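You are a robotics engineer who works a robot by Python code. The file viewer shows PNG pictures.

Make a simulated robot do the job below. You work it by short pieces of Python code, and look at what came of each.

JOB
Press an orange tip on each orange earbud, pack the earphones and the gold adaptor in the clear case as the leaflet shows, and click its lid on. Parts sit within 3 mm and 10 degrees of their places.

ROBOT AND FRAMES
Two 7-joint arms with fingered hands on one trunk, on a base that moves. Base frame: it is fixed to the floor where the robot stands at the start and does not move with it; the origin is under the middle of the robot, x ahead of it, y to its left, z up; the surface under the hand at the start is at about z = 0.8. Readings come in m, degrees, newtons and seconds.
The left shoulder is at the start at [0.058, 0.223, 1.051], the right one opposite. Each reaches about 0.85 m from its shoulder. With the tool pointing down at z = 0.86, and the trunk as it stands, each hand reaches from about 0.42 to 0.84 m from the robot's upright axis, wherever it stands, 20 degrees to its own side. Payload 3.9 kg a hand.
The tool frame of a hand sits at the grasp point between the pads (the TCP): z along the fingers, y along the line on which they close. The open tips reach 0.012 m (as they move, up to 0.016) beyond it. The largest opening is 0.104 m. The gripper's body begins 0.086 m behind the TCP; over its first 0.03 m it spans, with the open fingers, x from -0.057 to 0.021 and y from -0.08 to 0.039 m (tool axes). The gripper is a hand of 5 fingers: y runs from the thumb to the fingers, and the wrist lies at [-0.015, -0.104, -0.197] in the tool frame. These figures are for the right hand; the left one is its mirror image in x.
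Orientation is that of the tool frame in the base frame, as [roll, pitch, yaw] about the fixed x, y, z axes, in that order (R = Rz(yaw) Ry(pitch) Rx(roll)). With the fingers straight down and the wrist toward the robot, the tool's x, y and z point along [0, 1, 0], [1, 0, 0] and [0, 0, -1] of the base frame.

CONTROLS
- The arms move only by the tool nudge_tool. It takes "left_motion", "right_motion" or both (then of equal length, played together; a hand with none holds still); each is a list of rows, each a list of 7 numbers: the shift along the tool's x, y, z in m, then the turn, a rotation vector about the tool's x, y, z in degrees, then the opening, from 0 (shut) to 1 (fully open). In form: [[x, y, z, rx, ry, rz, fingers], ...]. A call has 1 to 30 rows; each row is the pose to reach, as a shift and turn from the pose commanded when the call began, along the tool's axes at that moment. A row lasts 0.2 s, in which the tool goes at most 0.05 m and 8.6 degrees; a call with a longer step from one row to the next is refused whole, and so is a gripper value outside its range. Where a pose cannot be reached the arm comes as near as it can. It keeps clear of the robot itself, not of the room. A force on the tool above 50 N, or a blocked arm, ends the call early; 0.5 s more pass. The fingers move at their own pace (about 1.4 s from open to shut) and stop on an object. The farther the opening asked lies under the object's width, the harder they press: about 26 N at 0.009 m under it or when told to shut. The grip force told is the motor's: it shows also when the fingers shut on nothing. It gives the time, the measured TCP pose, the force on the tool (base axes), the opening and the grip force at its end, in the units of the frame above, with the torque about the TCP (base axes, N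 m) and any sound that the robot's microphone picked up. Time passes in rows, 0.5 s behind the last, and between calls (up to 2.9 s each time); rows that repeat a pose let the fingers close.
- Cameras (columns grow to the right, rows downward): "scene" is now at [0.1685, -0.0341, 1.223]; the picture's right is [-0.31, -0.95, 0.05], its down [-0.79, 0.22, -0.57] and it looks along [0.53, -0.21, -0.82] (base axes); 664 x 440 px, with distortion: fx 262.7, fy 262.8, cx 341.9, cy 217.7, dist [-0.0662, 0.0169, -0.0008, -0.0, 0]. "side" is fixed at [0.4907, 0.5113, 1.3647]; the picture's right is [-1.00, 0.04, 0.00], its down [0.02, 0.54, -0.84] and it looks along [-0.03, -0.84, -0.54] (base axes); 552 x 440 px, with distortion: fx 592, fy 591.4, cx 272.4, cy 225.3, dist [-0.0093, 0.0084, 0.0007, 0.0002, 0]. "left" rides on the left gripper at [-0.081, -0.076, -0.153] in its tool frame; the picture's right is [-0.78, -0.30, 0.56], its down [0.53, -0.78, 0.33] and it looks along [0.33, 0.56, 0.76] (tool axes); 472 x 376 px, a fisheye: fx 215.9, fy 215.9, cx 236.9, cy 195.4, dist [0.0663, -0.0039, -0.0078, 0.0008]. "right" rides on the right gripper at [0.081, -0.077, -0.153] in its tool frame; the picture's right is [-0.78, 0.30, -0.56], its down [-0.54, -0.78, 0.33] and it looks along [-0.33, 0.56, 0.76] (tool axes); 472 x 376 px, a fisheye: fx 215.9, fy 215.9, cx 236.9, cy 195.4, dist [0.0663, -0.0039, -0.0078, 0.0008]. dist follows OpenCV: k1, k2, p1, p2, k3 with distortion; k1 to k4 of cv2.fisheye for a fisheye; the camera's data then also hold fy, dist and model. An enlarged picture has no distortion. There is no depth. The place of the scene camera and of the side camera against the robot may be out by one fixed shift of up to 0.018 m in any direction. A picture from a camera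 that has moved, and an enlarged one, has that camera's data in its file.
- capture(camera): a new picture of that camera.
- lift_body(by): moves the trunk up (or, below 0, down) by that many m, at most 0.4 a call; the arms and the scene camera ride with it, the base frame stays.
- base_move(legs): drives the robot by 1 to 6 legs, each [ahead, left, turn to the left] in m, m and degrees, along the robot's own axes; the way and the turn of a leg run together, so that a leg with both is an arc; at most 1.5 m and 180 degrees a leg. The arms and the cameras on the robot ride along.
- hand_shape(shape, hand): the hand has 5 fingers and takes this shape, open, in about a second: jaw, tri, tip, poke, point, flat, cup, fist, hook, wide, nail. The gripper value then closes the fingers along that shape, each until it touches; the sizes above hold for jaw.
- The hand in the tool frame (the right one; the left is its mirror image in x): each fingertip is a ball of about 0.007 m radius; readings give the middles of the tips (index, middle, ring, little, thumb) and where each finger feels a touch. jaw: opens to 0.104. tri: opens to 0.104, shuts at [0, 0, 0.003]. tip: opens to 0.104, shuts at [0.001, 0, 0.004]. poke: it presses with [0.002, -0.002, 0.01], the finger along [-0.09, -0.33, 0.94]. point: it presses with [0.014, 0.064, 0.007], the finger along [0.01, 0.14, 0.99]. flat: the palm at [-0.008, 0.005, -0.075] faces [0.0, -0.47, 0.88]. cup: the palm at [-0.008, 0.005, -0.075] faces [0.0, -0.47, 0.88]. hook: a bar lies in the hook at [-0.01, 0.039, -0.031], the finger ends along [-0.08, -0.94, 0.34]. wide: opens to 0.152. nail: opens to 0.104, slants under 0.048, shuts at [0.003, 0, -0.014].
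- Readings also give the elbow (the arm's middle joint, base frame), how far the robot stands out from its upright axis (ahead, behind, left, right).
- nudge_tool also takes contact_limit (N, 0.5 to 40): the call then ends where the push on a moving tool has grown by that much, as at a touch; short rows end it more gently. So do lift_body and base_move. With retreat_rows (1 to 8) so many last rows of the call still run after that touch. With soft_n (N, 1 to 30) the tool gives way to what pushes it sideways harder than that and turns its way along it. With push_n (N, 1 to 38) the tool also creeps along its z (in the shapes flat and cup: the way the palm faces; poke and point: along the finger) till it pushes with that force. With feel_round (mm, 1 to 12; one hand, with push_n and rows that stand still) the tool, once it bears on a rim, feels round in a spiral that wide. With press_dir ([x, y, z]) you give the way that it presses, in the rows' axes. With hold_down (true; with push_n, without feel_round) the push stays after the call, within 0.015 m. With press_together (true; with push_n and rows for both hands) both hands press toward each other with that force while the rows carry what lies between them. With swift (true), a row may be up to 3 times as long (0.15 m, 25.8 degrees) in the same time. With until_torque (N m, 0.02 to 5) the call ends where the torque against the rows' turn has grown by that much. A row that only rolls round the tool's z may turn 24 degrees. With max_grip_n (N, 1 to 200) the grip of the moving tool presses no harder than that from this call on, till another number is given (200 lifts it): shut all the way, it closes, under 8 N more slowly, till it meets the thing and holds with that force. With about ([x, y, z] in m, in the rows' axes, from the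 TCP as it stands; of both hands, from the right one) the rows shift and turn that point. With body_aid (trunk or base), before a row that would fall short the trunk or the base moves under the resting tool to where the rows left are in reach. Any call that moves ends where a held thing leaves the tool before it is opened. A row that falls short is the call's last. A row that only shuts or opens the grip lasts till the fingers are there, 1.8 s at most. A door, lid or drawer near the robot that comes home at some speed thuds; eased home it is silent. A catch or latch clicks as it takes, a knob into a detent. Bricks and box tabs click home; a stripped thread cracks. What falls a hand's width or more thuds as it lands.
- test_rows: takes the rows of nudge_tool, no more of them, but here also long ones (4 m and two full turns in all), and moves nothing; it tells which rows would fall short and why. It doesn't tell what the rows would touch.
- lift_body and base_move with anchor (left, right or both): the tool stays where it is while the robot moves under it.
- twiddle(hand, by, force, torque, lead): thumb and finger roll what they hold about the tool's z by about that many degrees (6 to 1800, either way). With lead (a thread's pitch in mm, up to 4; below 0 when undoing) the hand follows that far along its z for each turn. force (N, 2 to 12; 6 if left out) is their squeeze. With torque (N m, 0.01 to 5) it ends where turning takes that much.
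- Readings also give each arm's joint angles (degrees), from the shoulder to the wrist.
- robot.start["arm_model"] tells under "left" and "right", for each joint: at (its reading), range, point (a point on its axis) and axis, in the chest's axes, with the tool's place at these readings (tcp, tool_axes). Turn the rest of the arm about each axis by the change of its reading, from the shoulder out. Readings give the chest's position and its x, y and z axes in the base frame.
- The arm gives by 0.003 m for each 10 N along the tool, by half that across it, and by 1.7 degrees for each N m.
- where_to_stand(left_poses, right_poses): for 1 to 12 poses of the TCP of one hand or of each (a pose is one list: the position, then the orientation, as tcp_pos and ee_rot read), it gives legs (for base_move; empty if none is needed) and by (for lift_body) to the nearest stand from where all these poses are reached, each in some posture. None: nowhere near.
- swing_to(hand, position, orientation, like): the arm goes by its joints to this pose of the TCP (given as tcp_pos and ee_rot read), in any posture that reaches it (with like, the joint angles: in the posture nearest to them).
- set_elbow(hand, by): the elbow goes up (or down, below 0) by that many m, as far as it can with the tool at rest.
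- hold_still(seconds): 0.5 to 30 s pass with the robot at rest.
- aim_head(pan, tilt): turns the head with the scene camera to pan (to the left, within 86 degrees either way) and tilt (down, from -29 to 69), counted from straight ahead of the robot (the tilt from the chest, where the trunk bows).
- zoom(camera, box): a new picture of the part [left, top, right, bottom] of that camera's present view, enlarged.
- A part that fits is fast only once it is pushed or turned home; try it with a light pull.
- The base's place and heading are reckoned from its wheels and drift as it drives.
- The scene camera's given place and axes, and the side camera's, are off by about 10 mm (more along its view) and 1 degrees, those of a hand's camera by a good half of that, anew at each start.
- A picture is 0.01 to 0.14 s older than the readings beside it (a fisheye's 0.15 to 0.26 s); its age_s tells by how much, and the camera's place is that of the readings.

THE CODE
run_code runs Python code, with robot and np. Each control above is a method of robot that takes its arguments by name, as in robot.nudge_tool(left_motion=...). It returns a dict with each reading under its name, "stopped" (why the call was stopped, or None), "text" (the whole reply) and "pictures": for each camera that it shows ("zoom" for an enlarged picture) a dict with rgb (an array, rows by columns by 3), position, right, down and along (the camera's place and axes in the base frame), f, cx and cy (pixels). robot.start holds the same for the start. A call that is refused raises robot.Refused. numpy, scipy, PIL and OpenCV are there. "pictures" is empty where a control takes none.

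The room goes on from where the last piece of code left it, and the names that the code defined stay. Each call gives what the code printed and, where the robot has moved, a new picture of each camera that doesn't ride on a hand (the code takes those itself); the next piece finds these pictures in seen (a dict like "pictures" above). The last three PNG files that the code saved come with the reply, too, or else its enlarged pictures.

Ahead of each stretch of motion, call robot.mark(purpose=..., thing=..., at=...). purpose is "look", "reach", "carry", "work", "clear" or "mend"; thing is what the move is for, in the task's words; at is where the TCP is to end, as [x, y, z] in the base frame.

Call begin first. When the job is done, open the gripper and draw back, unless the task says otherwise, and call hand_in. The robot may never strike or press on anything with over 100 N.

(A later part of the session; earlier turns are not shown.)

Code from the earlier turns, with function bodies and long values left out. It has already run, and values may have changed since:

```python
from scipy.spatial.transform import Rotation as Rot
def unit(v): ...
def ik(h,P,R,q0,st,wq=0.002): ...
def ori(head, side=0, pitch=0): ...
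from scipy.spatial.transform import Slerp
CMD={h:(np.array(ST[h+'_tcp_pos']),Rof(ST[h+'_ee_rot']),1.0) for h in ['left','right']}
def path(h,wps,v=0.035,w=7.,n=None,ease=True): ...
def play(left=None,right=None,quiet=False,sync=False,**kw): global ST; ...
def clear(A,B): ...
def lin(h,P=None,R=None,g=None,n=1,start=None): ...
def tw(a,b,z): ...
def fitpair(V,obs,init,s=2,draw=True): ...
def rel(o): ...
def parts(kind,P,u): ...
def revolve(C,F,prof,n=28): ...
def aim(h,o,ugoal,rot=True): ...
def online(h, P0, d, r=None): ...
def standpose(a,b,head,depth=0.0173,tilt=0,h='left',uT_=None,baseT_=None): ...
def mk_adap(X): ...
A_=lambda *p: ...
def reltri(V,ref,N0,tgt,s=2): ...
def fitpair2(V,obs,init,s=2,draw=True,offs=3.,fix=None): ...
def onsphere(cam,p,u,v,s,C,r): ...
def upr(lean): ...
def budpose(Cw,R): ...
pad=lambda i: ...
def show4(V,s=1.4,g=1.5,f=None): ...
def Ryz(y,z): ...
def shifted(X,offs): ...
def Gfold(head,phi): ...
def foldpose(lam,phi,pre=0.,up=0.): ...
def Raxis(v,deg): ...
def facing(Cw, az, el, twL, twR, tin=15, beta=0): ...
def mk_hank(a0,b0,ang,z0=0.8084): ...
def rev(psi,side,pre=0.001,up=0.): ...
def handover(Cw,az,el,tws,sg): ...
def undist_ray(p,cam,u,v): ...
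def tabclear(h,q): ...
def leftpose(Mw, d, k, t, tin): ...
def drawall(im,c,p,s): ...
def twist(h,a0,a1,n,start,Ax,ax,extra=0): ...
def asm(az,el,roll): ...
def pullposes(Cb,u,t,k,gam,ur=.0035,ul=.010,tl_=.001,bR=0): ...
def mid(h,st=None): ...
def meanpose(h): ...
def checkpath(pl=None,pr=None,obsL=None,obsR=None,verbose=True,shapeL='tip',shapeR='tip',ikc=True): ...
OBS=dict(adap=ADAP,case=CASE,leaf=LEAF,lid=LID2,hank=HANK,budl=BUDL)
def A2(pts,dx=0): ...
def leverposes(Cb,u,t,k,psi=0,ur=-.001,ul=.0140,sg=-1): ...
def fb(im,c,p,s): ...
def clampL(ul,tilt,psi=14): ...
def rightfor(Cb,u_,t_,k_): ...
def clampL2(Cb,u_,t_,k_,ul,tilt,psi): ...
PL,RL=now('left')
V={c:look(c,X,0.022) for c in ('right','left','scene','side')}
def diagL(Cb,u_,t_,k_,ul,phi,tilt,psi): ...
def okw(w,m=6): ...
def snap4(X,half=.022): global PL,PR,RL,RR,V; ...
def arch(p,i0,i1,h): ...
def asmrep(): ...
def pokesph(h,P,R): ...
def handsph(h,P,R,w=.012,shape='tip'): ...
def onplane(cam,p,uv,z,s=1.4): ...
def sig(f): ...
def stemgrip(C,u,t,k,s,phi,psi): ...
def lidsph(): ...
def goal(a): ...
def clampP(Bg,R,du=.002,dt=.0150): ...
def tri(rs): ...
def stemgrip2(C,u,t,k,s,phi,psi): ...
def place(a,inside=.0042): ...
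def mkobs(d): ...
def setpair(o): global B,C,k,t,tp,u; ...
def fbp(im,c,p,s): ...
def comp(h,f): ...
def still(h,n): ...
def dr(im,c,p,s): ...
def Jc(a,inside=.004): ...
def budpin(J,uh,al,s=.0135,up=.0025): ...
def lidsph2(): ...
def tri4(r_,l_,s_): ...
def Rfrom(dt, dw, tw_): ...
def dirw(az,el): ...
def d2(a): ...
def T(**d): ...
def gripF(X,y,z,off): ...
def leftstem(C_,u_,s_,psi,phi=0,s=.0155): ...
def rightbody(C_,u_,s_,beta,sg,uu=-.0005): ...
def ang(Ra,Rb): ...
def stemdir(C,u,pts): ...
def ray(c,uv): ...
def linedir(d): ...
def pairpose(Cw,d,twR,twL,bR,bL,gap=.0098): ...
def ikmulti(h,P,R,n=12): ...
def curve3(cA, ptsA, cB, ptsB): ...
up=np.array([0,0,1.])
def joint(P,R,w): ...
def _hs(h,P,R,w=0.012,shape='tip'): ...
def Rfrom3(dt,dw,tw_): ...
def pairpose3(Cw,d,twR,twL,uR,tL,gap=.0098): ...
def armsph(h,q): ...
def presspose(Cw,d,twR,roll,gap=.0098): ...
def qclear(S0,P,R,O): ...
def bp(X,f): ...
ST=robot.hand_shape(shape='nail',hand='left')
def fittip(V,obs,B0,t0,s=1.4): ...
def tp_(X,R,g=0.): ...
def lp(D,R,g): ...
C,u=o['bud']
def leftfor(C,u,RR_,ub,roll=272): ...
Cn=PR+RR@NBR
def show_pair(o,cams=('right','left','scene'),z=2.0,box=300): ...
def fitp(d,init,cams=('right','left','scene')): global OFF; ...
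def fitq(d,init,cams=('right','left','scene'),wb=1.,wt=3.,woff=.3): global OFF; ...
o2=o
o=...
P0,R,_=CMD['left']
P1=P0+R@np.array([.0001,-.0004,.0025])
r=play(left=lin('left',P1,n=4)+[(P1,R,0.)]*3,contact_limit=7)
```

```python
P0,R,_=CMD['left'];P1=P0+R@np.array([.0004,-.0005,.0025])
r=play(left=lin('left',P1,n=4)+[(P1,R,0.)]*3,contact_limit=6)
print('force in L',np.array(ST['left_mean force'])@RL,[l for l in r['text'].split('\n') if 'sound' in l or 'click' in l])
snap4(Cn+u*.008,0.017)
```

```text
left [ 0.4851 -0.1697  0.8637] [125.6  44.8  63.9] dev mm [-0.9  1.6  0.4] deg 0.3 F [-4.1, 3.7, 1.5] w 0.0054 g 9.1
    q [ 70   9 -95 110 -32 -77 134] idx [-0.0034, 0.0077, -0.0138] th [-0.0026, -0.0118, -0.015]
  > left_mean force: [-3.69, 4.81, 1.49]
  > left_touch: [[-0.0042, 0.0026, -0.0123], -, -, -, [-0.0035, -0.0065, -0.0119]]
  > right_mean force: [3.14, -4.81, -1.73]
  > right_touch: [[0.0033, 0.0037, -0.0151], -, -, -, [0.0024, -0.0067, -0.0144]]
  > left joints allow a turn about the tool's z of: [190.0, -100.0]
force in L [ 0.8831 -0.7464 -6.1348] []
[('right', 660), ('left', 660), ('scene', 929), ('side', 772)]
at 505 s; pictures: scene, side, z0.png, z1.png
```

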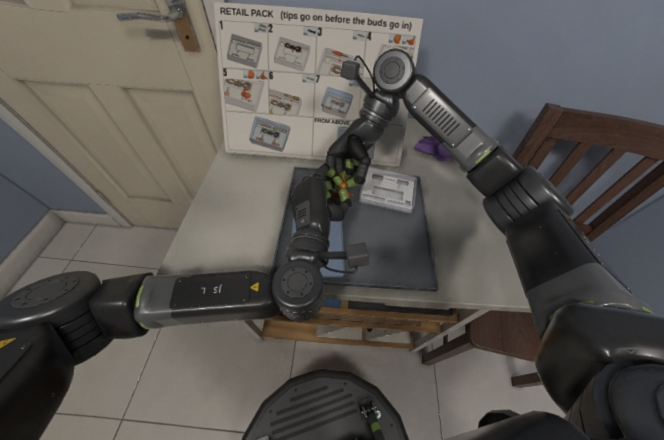

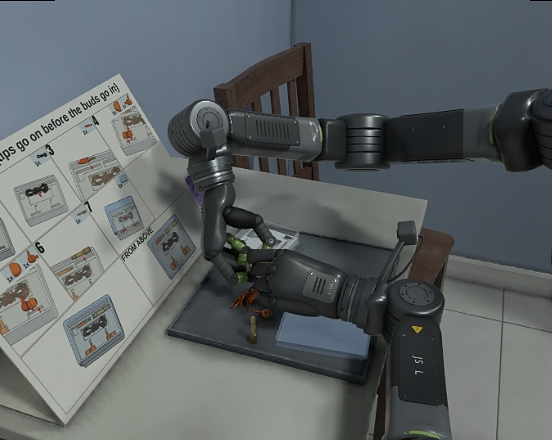

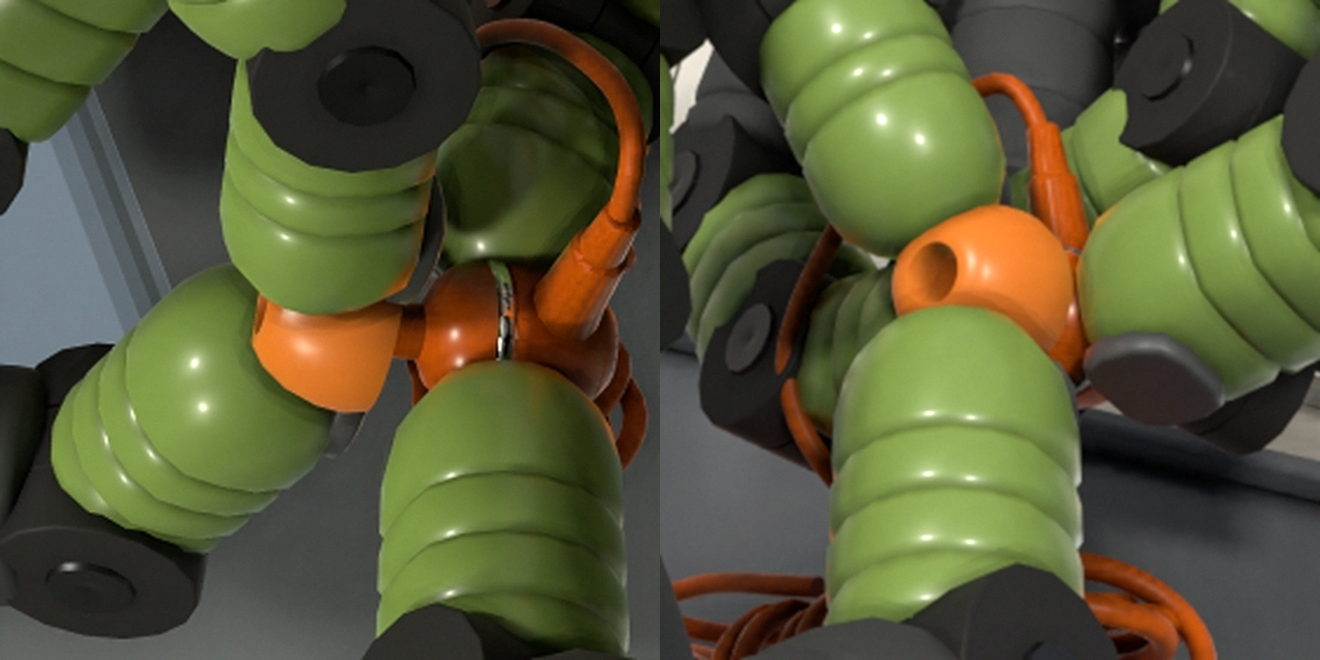

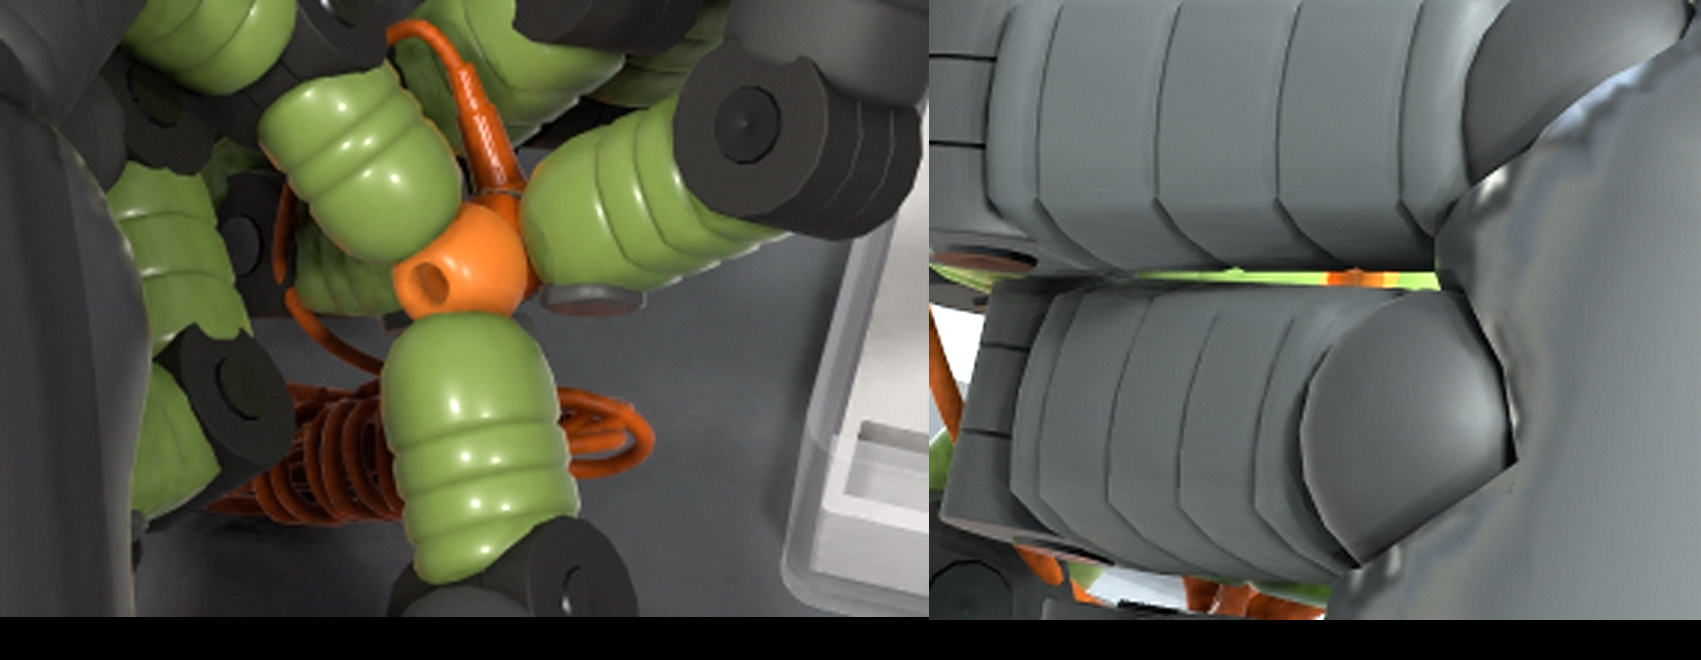

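```python
P0,R,_=CMD['left'];P1=P0+R@np.array([.0003,-.0003,.0025])
r=play(left=lin('left',P1,n=3)+[(P1,R,0.)]*3,contact_limit=6)
print('force in L',np.array(ST['left_mean force'])@RL,[l for l in r['text'].split('\n') if 'sound' in l or 'click' in l])
snap4(Cn+u*.007,0.017)
```

```text
left [ 0.4864 -0.1718  0.8619] [125.5  44.7  63.8] dev mm [-0.8  1.2  0. ] deg 0.4 F [-3.8, 5.3, 2.0] w 0.0051 g 9.6
    q [ 70   9 -95 109 -32 -76 134] idx [-0.0034, 0.0077, -0.0138] th [-0.0026, -0.0118, -0.015]
  > left_mean force: [-3.9, 5.36, 2.59]
  > left_touch: [[-0.0032, 0.0028, -0.0136], -, -, -, [-0.0028, -0.0065, -0.0128]]
  > right_mean force: [3.46, -5.7, -2.98]
  > right_touch: [[0.0043, 0.0048, -0.0148], -, -, -, [0.0023, -0.0068, -0.0154]]
  > left joints allow a turn about the tool's z of: [190.0, -100.0]
force in L [ 0.3979 -0.1262 -7.1045] []
[('right', 660), ('left', 660), ('scene', 929), ('side', 772)]
at 507 s; pictures: scene, side, z0.png, z1.png
```

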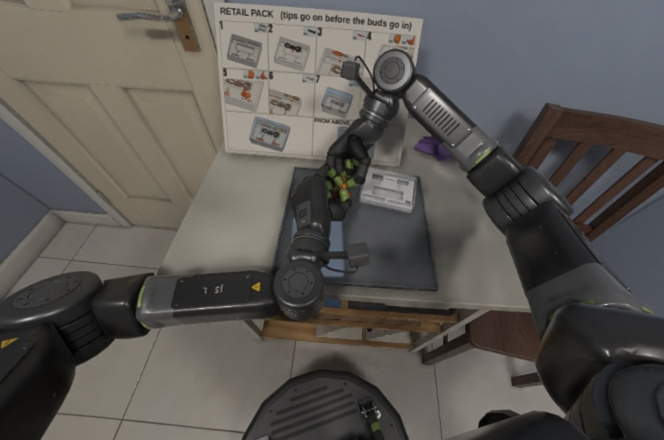

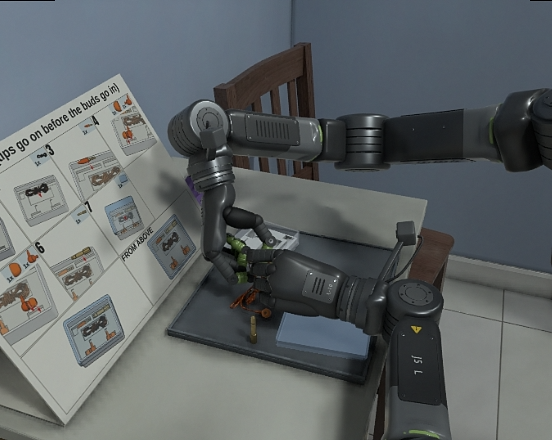

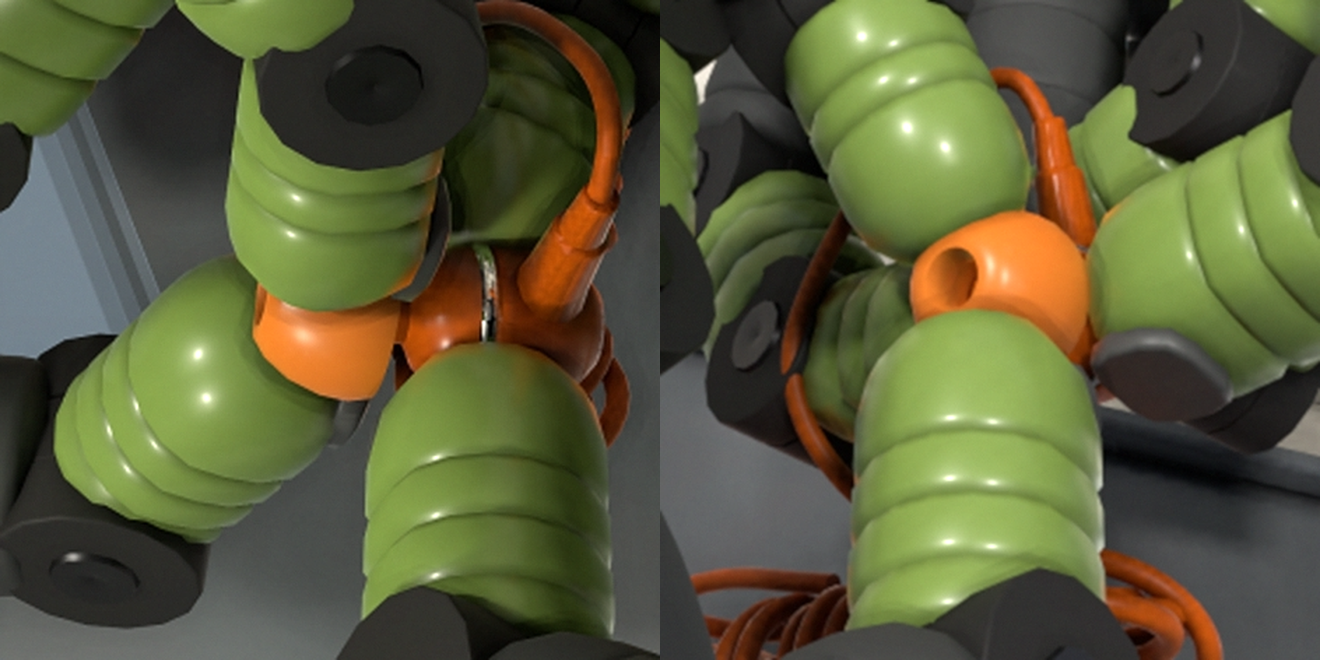

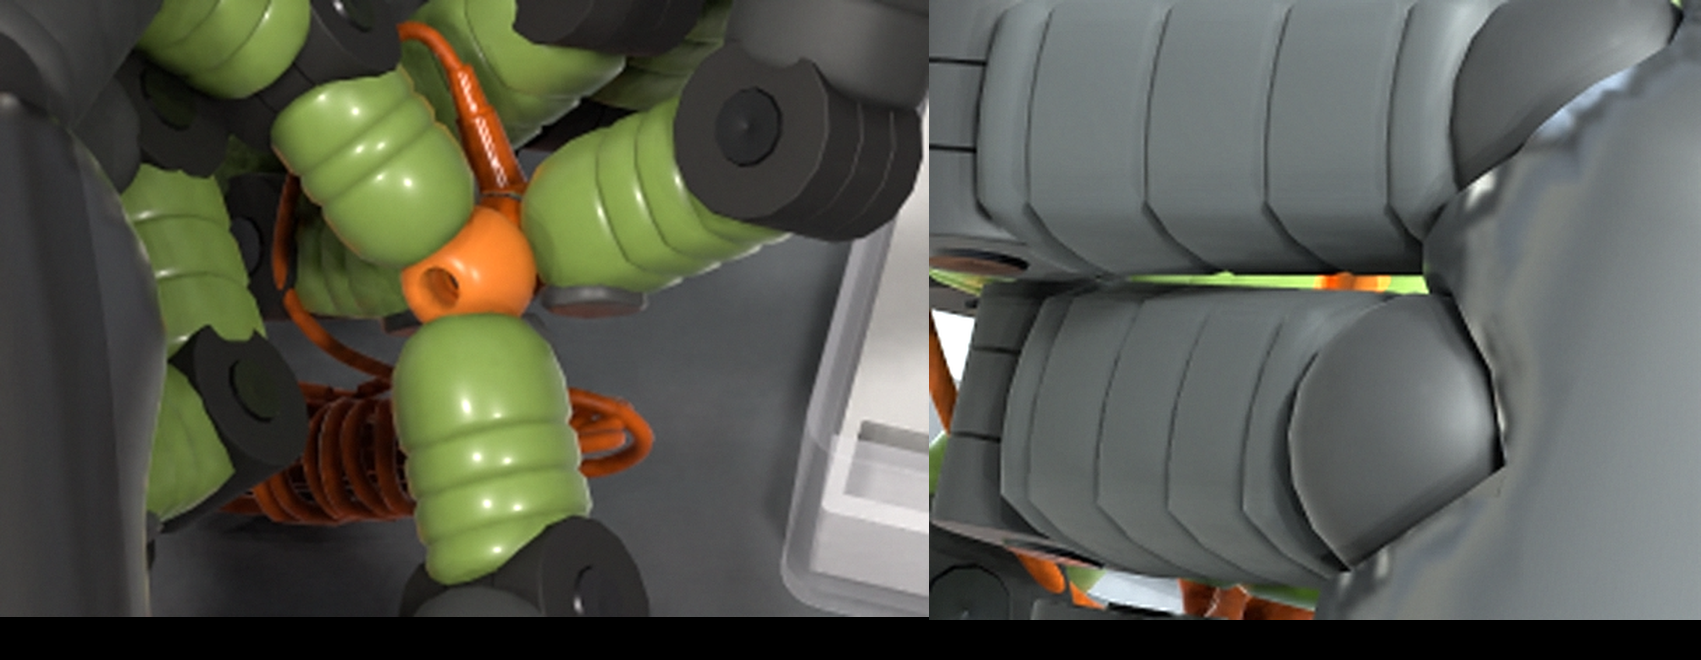

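```python
P0,R,_=CMD['left'];P1=P0+R@np.array([.0002,0,.0025])
r=play(left=lin('left',P1,n=3)+[(P1,R,0.)]*3,contact_limit=5)
print('force in L',np.array(ST['left_mean force'])@RL,[l for l in r['text'].split('\n') if 'sound' in l or 'click' in l])
snap4(Cn+u*.006,0.017)
```

```text
left [ 0.4872 -0.1728  0.8613] [125.6  44.8  64. ] dev mm [-1.5  1.9  0.6] deg 0.3 F [-3.2, 5.4, 2.5] w 0.0054 g 8.6
    q [ 70   9 -95 109 -32 -76 135] idx [-0.0034, 0.0077, -0.0138] th [-0.0027, -0.0124, -0.0155]
  > left_mean force: [-3.99, 5.07, 2.49]
  > left_touch: [[-0.0042, 0.0039, -0.013], -, -, -, [-0.0036, -0.0069, -0.0121]]
  > right_mean force: [3.54, -4.57, -2.41]
  > right_touch: [[0.0039, 0.0053, -0.015], -, -, -, [0.002, -0.0077, -0.0139]]
  > left joints allow a turn about the tool's z of: [190.0, -100.0]
  > heard: snap
force in L [ 0.2436 -0.3189 -6.9039] []
[('right', 660), ('left', 660), ('scene', 929), ('side', 772)]
at 508 s; pictures: scene, side, z0.png, z1.png
```

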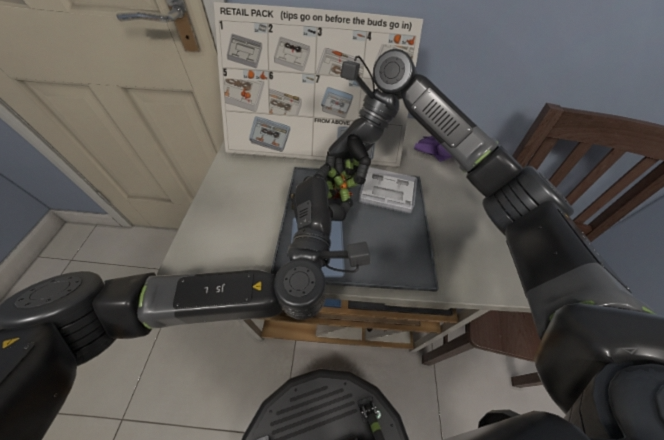

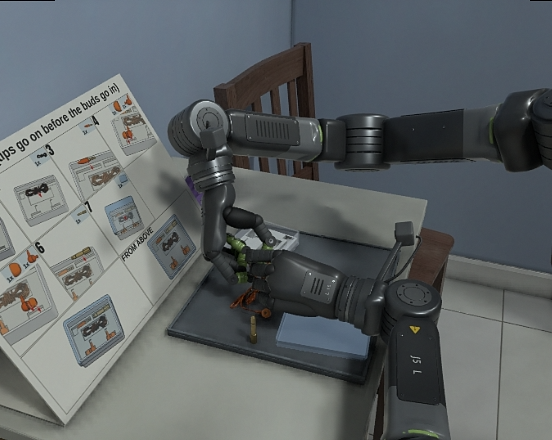

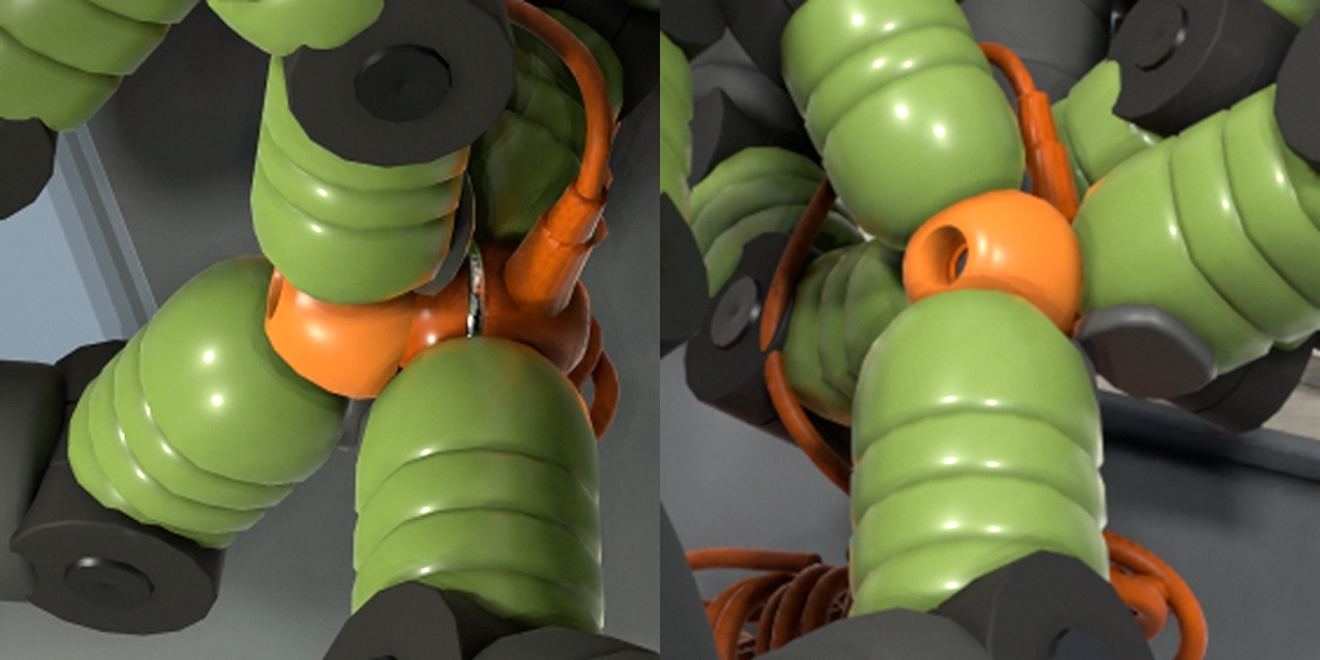

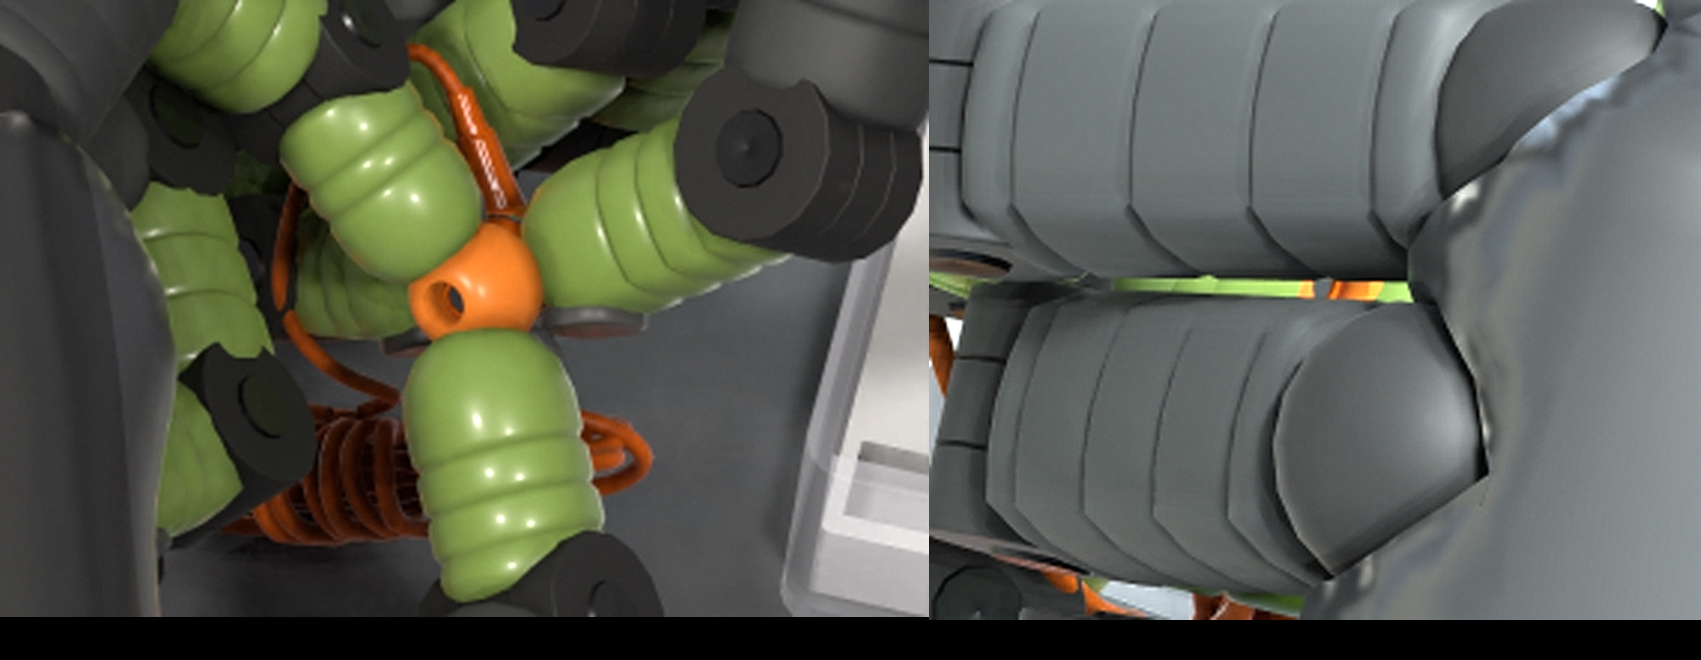

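```python
P0,R,_=CMD['left'];P1=P0+R@np.array([0,.0003,-.008])
r=play(left=lin('left',P1,n=5)+[(P1,R,0.)]*3)
print('force in L',np.array(ST['left_mean force'])@RL)
snap4(Cn+u*.007,0.017)
```

```text
left [ 0.4845 -0.1695  0.8625] [125.7  44.7  64.1] dev mm [ 0.  -0.7 -1.7] deg 0.3 F [1.8, -0.9, -0.7] w 0.0047 g 8.8
    q [ 71   9 -96 110 -32 -77 135] idx [-0.0034, 0.0077, -0.0138] th [-0.0033, -0.0115, -0.0153]
  > left_mean force: [1.41, -0.61, -0.41]
  > left_touch: [[-0.0034, 0.0047, -0.0104], -, -, -, [-0.0045, -0.006, -0.011]]
  > right_mean force: [-1.36, 0.26, 0.34]
  > right_touch: [[0.0042, 0.004, -0.0149], -, -, -, [0.0028, -0.0067, -0.0146]]
  > left joints allow a turn about the tool's z of: [200.0, -100.0]
force in L [0.3374 0.6934 1.3906]
[('right', 660), ('left', 660), ('scene', 929), ('side', 772)]
at 510 s; pictures: scene, side, z0.png, z1.png
```

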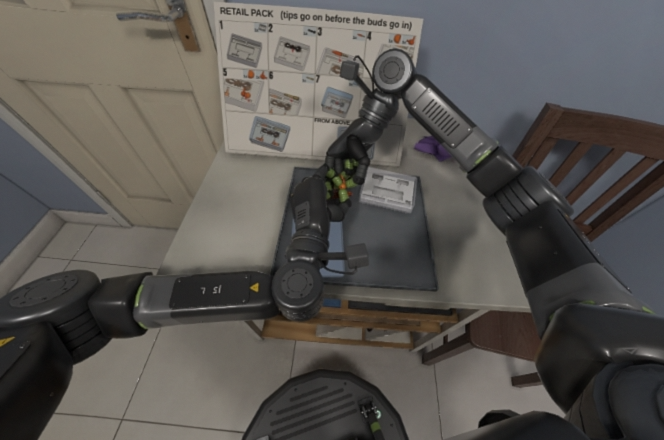

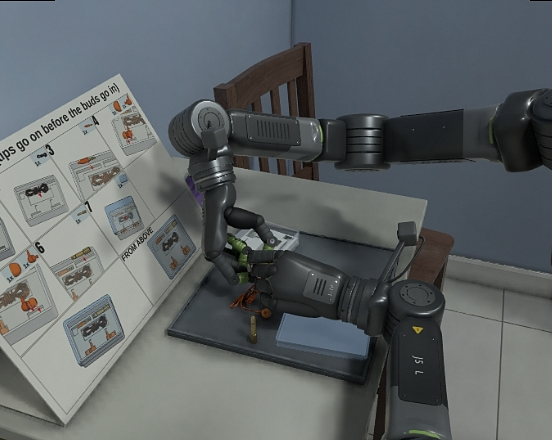

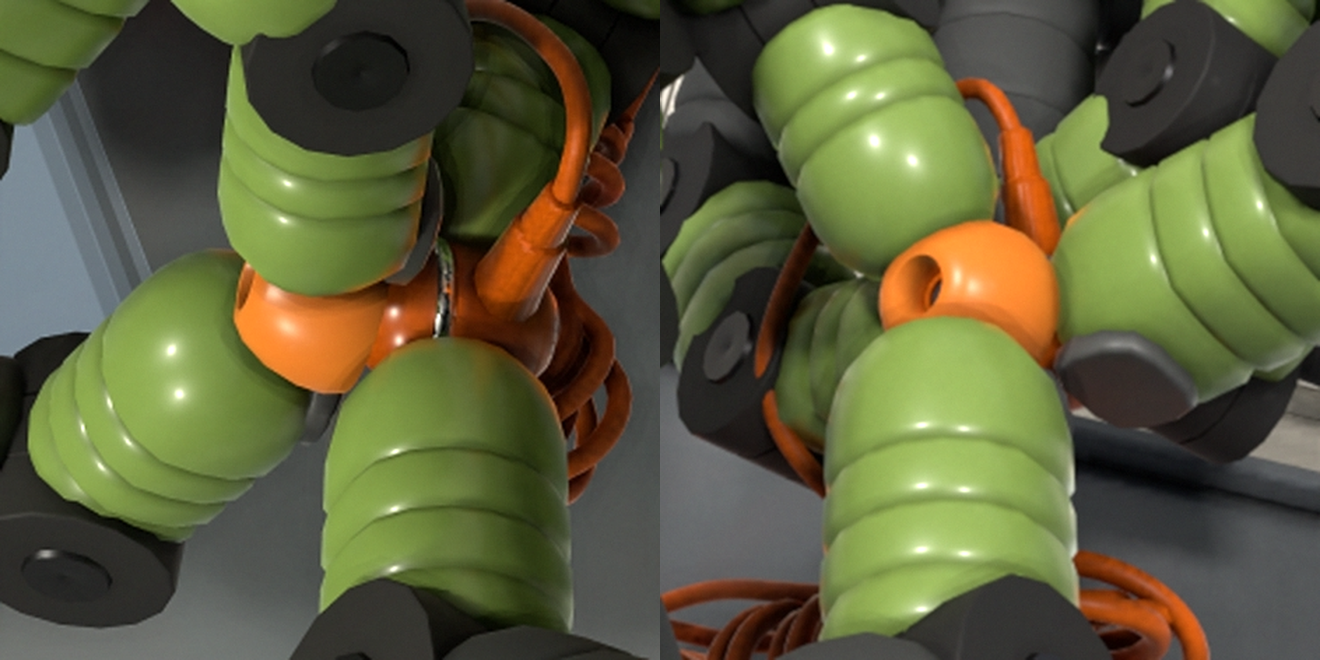

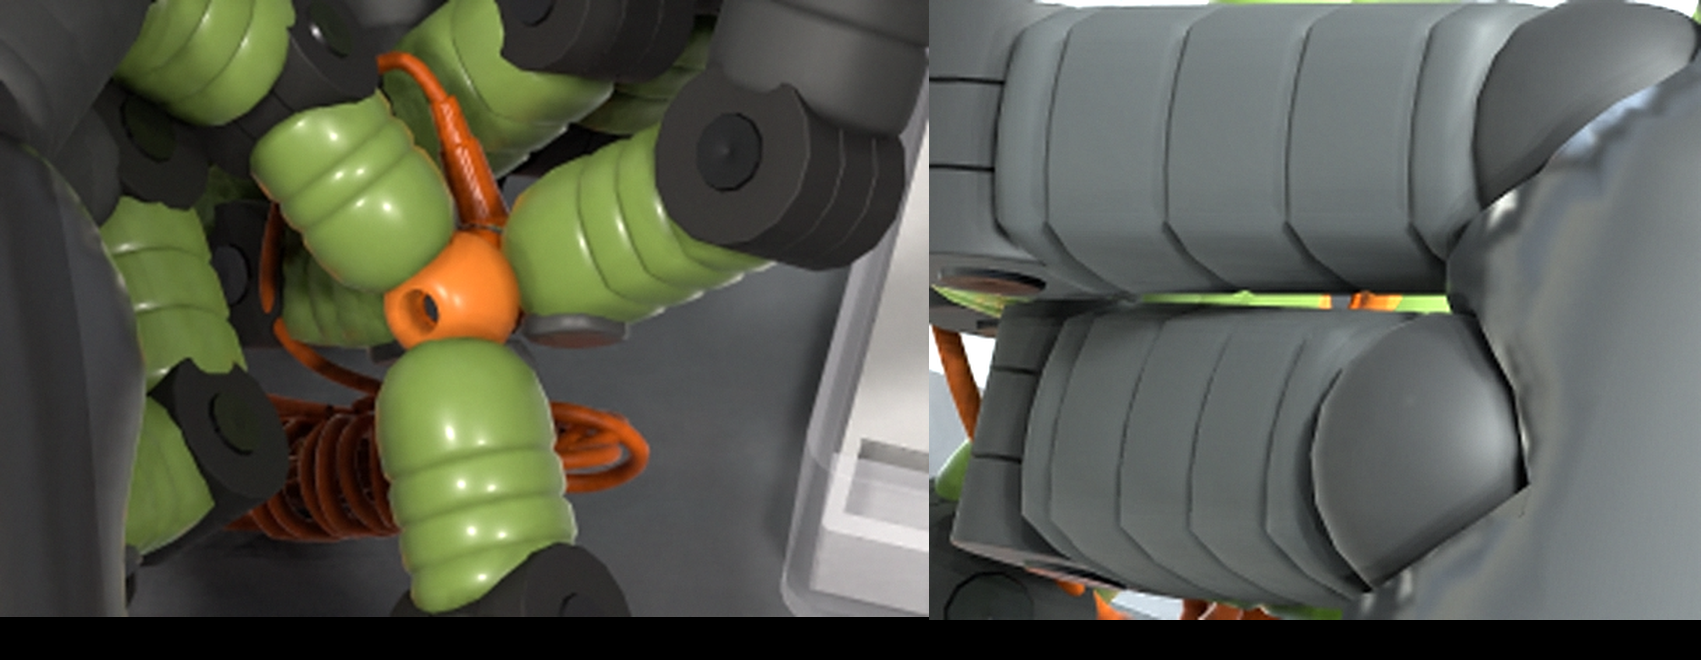

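```python
Vs=V
snap4(tw(15,5,.82),0.06)
```

```text
[('right', 660), ('left', 660), ('scene', 929), ('side', 772)]
at 510 s; pictures: z0.png, z1.png
```

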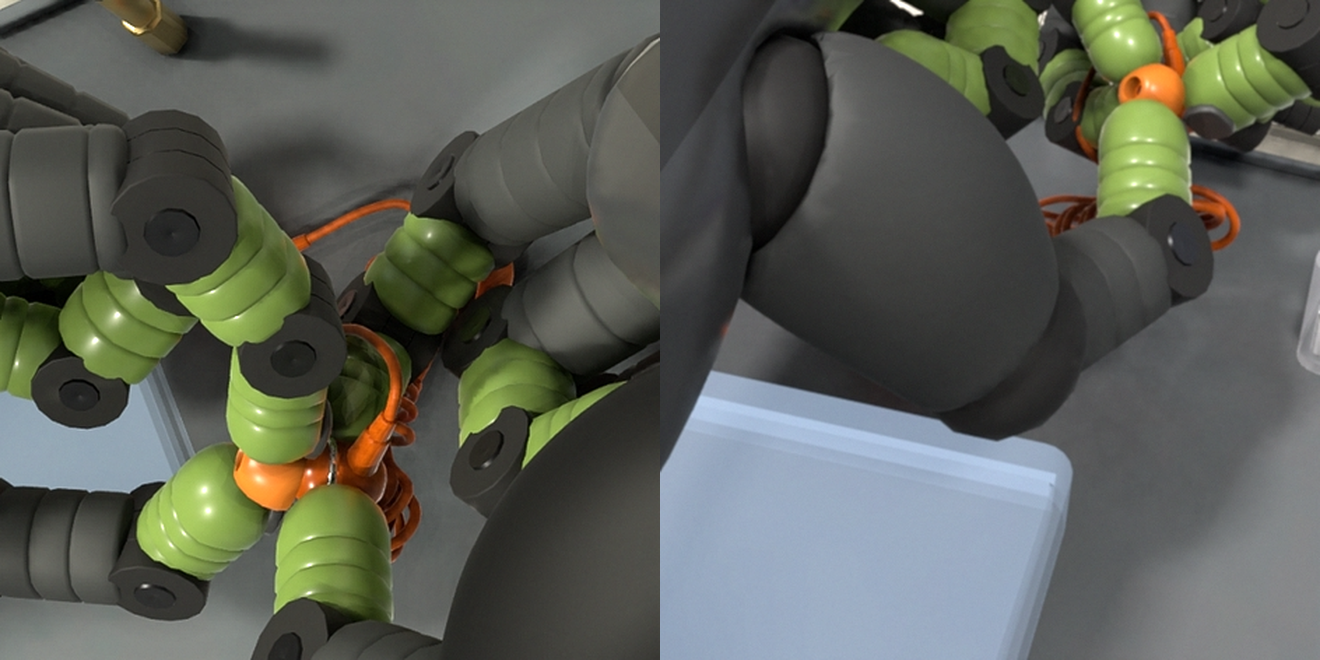

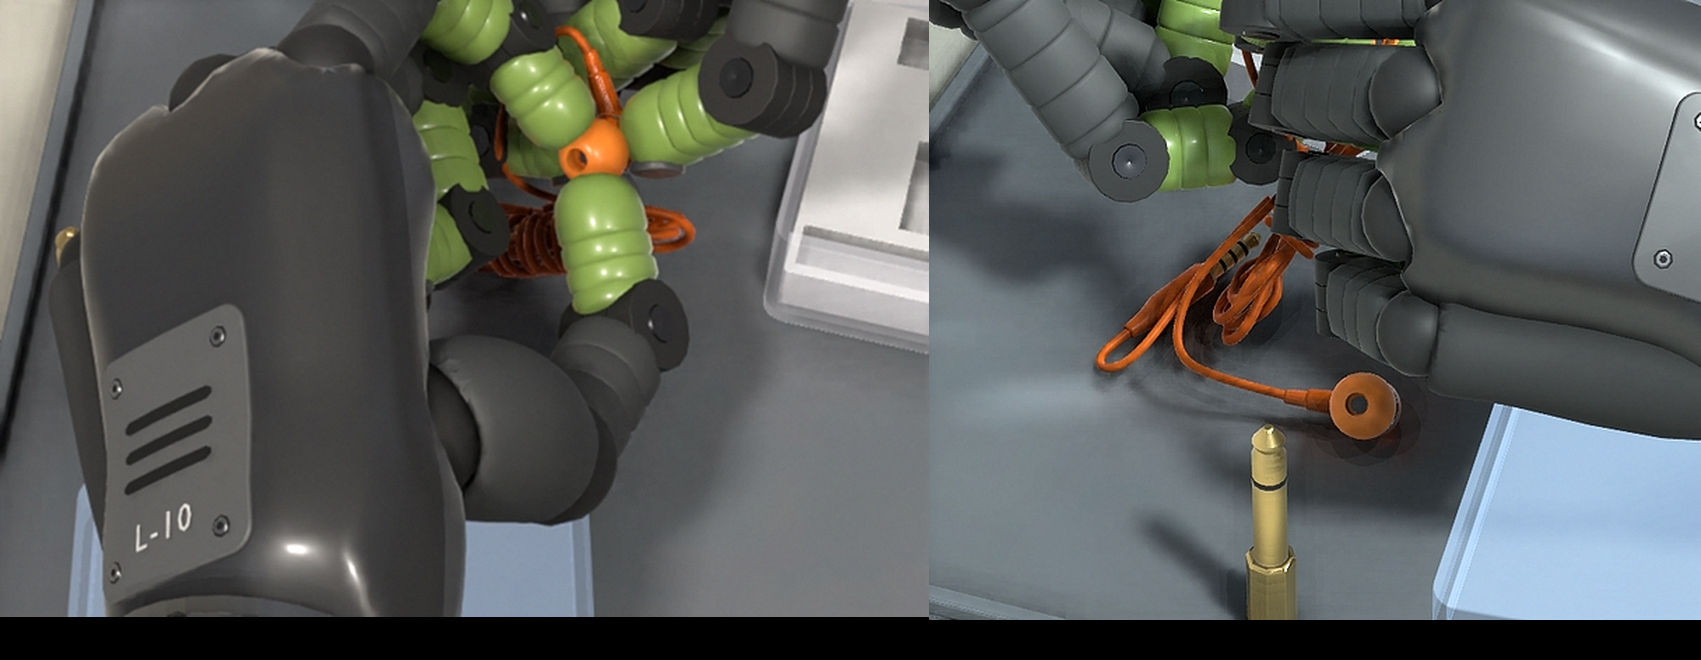

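```python
Vw=V;V=Vs
St=T(right=(567,195),left=(1017,130),scene=(449,98))
H=T(left=(915,286),scene=(419,312),right=(243,285))
Cc=T(right=(472,312),left=(1050,292),scene=(497,283))
uu=-RL[:,2];Cb=H-uu*.0160
sL=unit((St-(Cb-uu*.002))@RL);CL=(Cb-PL)@RL
print('bud centre in L',CL*1e3,'stem dir in L',sL,'len',np.linalg.norm(St-(Cb-uu*.002)),(Cc-PL)@RL*1e3)
V=Vw
qL=np.array(ST['left_joint angles'])
sa=np.degrees(np.arctan2(sL[0],sL[1]));print('stem is left of heading by',sa)
CL=np.array([-.0036,-.0018,.0003])
for hd in (-40,-30,-20,-10):
  for sd in (10,20,30,40):
    R=ori(hd,sd,0);X=tw(-15,-34,.8150);q,e,er,m=ik('left',X-R@CL,R,np.array([95,-10,-95,95,50,-95,85.]),ST);print(hd,sd,round(e,1),round(m),end=' | ')
  print()
```

```text
[ 34.  -14.5  60.2] [ 0.1  0.2  0.5 -0.1 -0.8  0.2]
[  9.5 -14.4  56.7] [ 0.5 -0.3 -0.4  0.4  0.  -0.2]
[ 22.7 -20.9  50.9] [-0.6  0.6 -0.2  1.5 -0.5 -1.9]
bud centre in L [-4.4978 -0.7001  1.3741] stem dir in L [-0.0969  0.9953 -0.0059] len 0.017009025769910827 [-4.5294  0.5144  1.0549]
stem is left of heading by -5.559319724230839
-40 10 0.0 20 | -40 20 0.0 14 | -40 30 0.0 9 | -40 40 0.0 4 | 
-30 10 0.0 17 | -30 20 0.0 11 | -30 30 0.0 5 | -30 40 0.0 0 | 
-20 10 0.0 13 | -20 20 0.0 7 | -20 30 0.0 1 | -20 40 8.2 0 | 
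-10 10 0.0 10 | -10 20 0.0 3 | -10 30 4.0 0 | -10 40 18.5 0 |
at 510 s; pictures: none, as the robot has not moved
```

```python
P0r,R0r,_=CMD['right'];P0l,R0l,_=CMD['left']
back=unit(np.r_[R0l[:2,2],0])
pr=[(P0r,R0r,.2)]*2
sv=CMD['right'];CMD['right']=pr[-1]
Rr1=Slerp([0,1],Rot.from_matrix([R0r,ori(75,25,-10)]))(.5).as_matrix()
pr+=path('right',[(P0r+back*.016+up*.001,R0r,.22),(P0r+back*.04+up*.028,Rr1,.27)],n=9);CMD['right']=sv
Rset=ori(-22,20,0);Xset=tw(-20,-39,.8150+.004)
C0=P0l+R0l@CL;sl=Slerp([0,1],Rot.from_matrix([R0l,Rset]))
def lb(X,f): R=sl(f).as_matrix();return (X-R@CL,R,0.)
pl=[CMD['left']]*5+path('left',[lb(tw(3,-27,.856),.25),lb(tw(-14,-37,.836),.8),lb(Xset,1)],v=.02,w=6.5,n=15)
O4={k:OBS[k] for k in ('case','lid','leaf','adap')}
w_=checkpath(pl,pr,O4,O4,shapeL='nail',shapeR='nail')
print([float(clear(handsph('left',*pl[i][:2],.007,'nail'),handsph('right',*pr[min(i,len(pr)-1)][:2],pr[min(i,len(pr)-1)][2]*.104,'nail'))[0]) for i in range(len(pl))],max(ang(pl[i][1],pl[i+1][1]) for i in range(len(pl)-1)))
```

```text
20 rows {'l-case': (14.0, 19), 'l-lid': (10.5, 19), 'l-leaf': (118.1, 19), 'l-adap': (19.6, 0), 'l-low': (16.4, 0), 'l-ikerr': (-0.0, 19), 'l-margin': (7.0, 19), 'l-tab': (27.0, 1), 'r-case': (16.8, 2), 'r-lid': (57.9, 0), 'r-leaf': (20.7, 4), 'r-adap': (67.1, 0), 'r-low': (21.4, 0), 'r-ikerr': (-0.0, 19), 'r-margin': (24.2, 10), 'r-tab': (145.0, 0), 'hands': (6.0, 0)} {'left': [104, -16, -99, 87, 55, -92, 77], 'right': [100, 42, -88, 71, 125, -91, -13]}
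[5.5, 5.5, 20.6, 23.7, 25.5, 29.0, 32.5, 33.8, 32.7, 31.3, 29.1, 27.4, 25.3, 23.1, 22.0, 20.9, 18.7, 17.9, 18.4, 20.4] 5.893927702084514
at 510 s; pictures: none, as the robot has not moved
```

```python
robot.mark(purpose='carry',thing='right earbud with its tip, laid in front of the hank',at=pl[-1][0].tolist())
r=play(left=pl+[pl[-1]]*2,right=pr)
snap4(tw(10,-12,.818),0.06)
```

```text
left [ 0.4417 -0.171   0.8185] [-179.7  -20.    67.7] dev mm [ 0.2 -0.5 -2. ] deg 0.3 F [-0.7, -0.8, 1.0] w 0.0049 g 4.7
    q [  94  -15  -91   88   44 -100   70] idx [-0.0034, 0.0077, -0.0138] th [-0.0017, -0.0121, -0.0151]
right [ 0.4976 -0.2027  0.8808] [-153.7  -34.1  135.4] dev mm [-0.1 -1.1 -0.2] deg 0.2 F [0.0, 0.0, 0.1] w 0.0278 g 0.0
    q [  81   37  -51   72  103 -106   -5] idx [0.002, 0.0219, -0.0139] th [0.0022, -0.0218, -0.015]
  > left_mean force: [-0.2, -0.38, 1.43]
  > left_touch: [[-0.0019, 0.0028, -0.0104], -, -, -, [-0.002, -0.0071, -0.0129]]
  > right_mean force: [0.27, -0.07, 0.51]
  > left joints allow a turn about the tool's z of: [120.0, -20.0]
  > right joints allow a turn about the tool's z of: [140.0, -40.0]
[('right', 660), ('left', 660), ('scene', 929), ('side', 772)]
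at 516 s; pictures: scene, side, z0.png, z1.png
```

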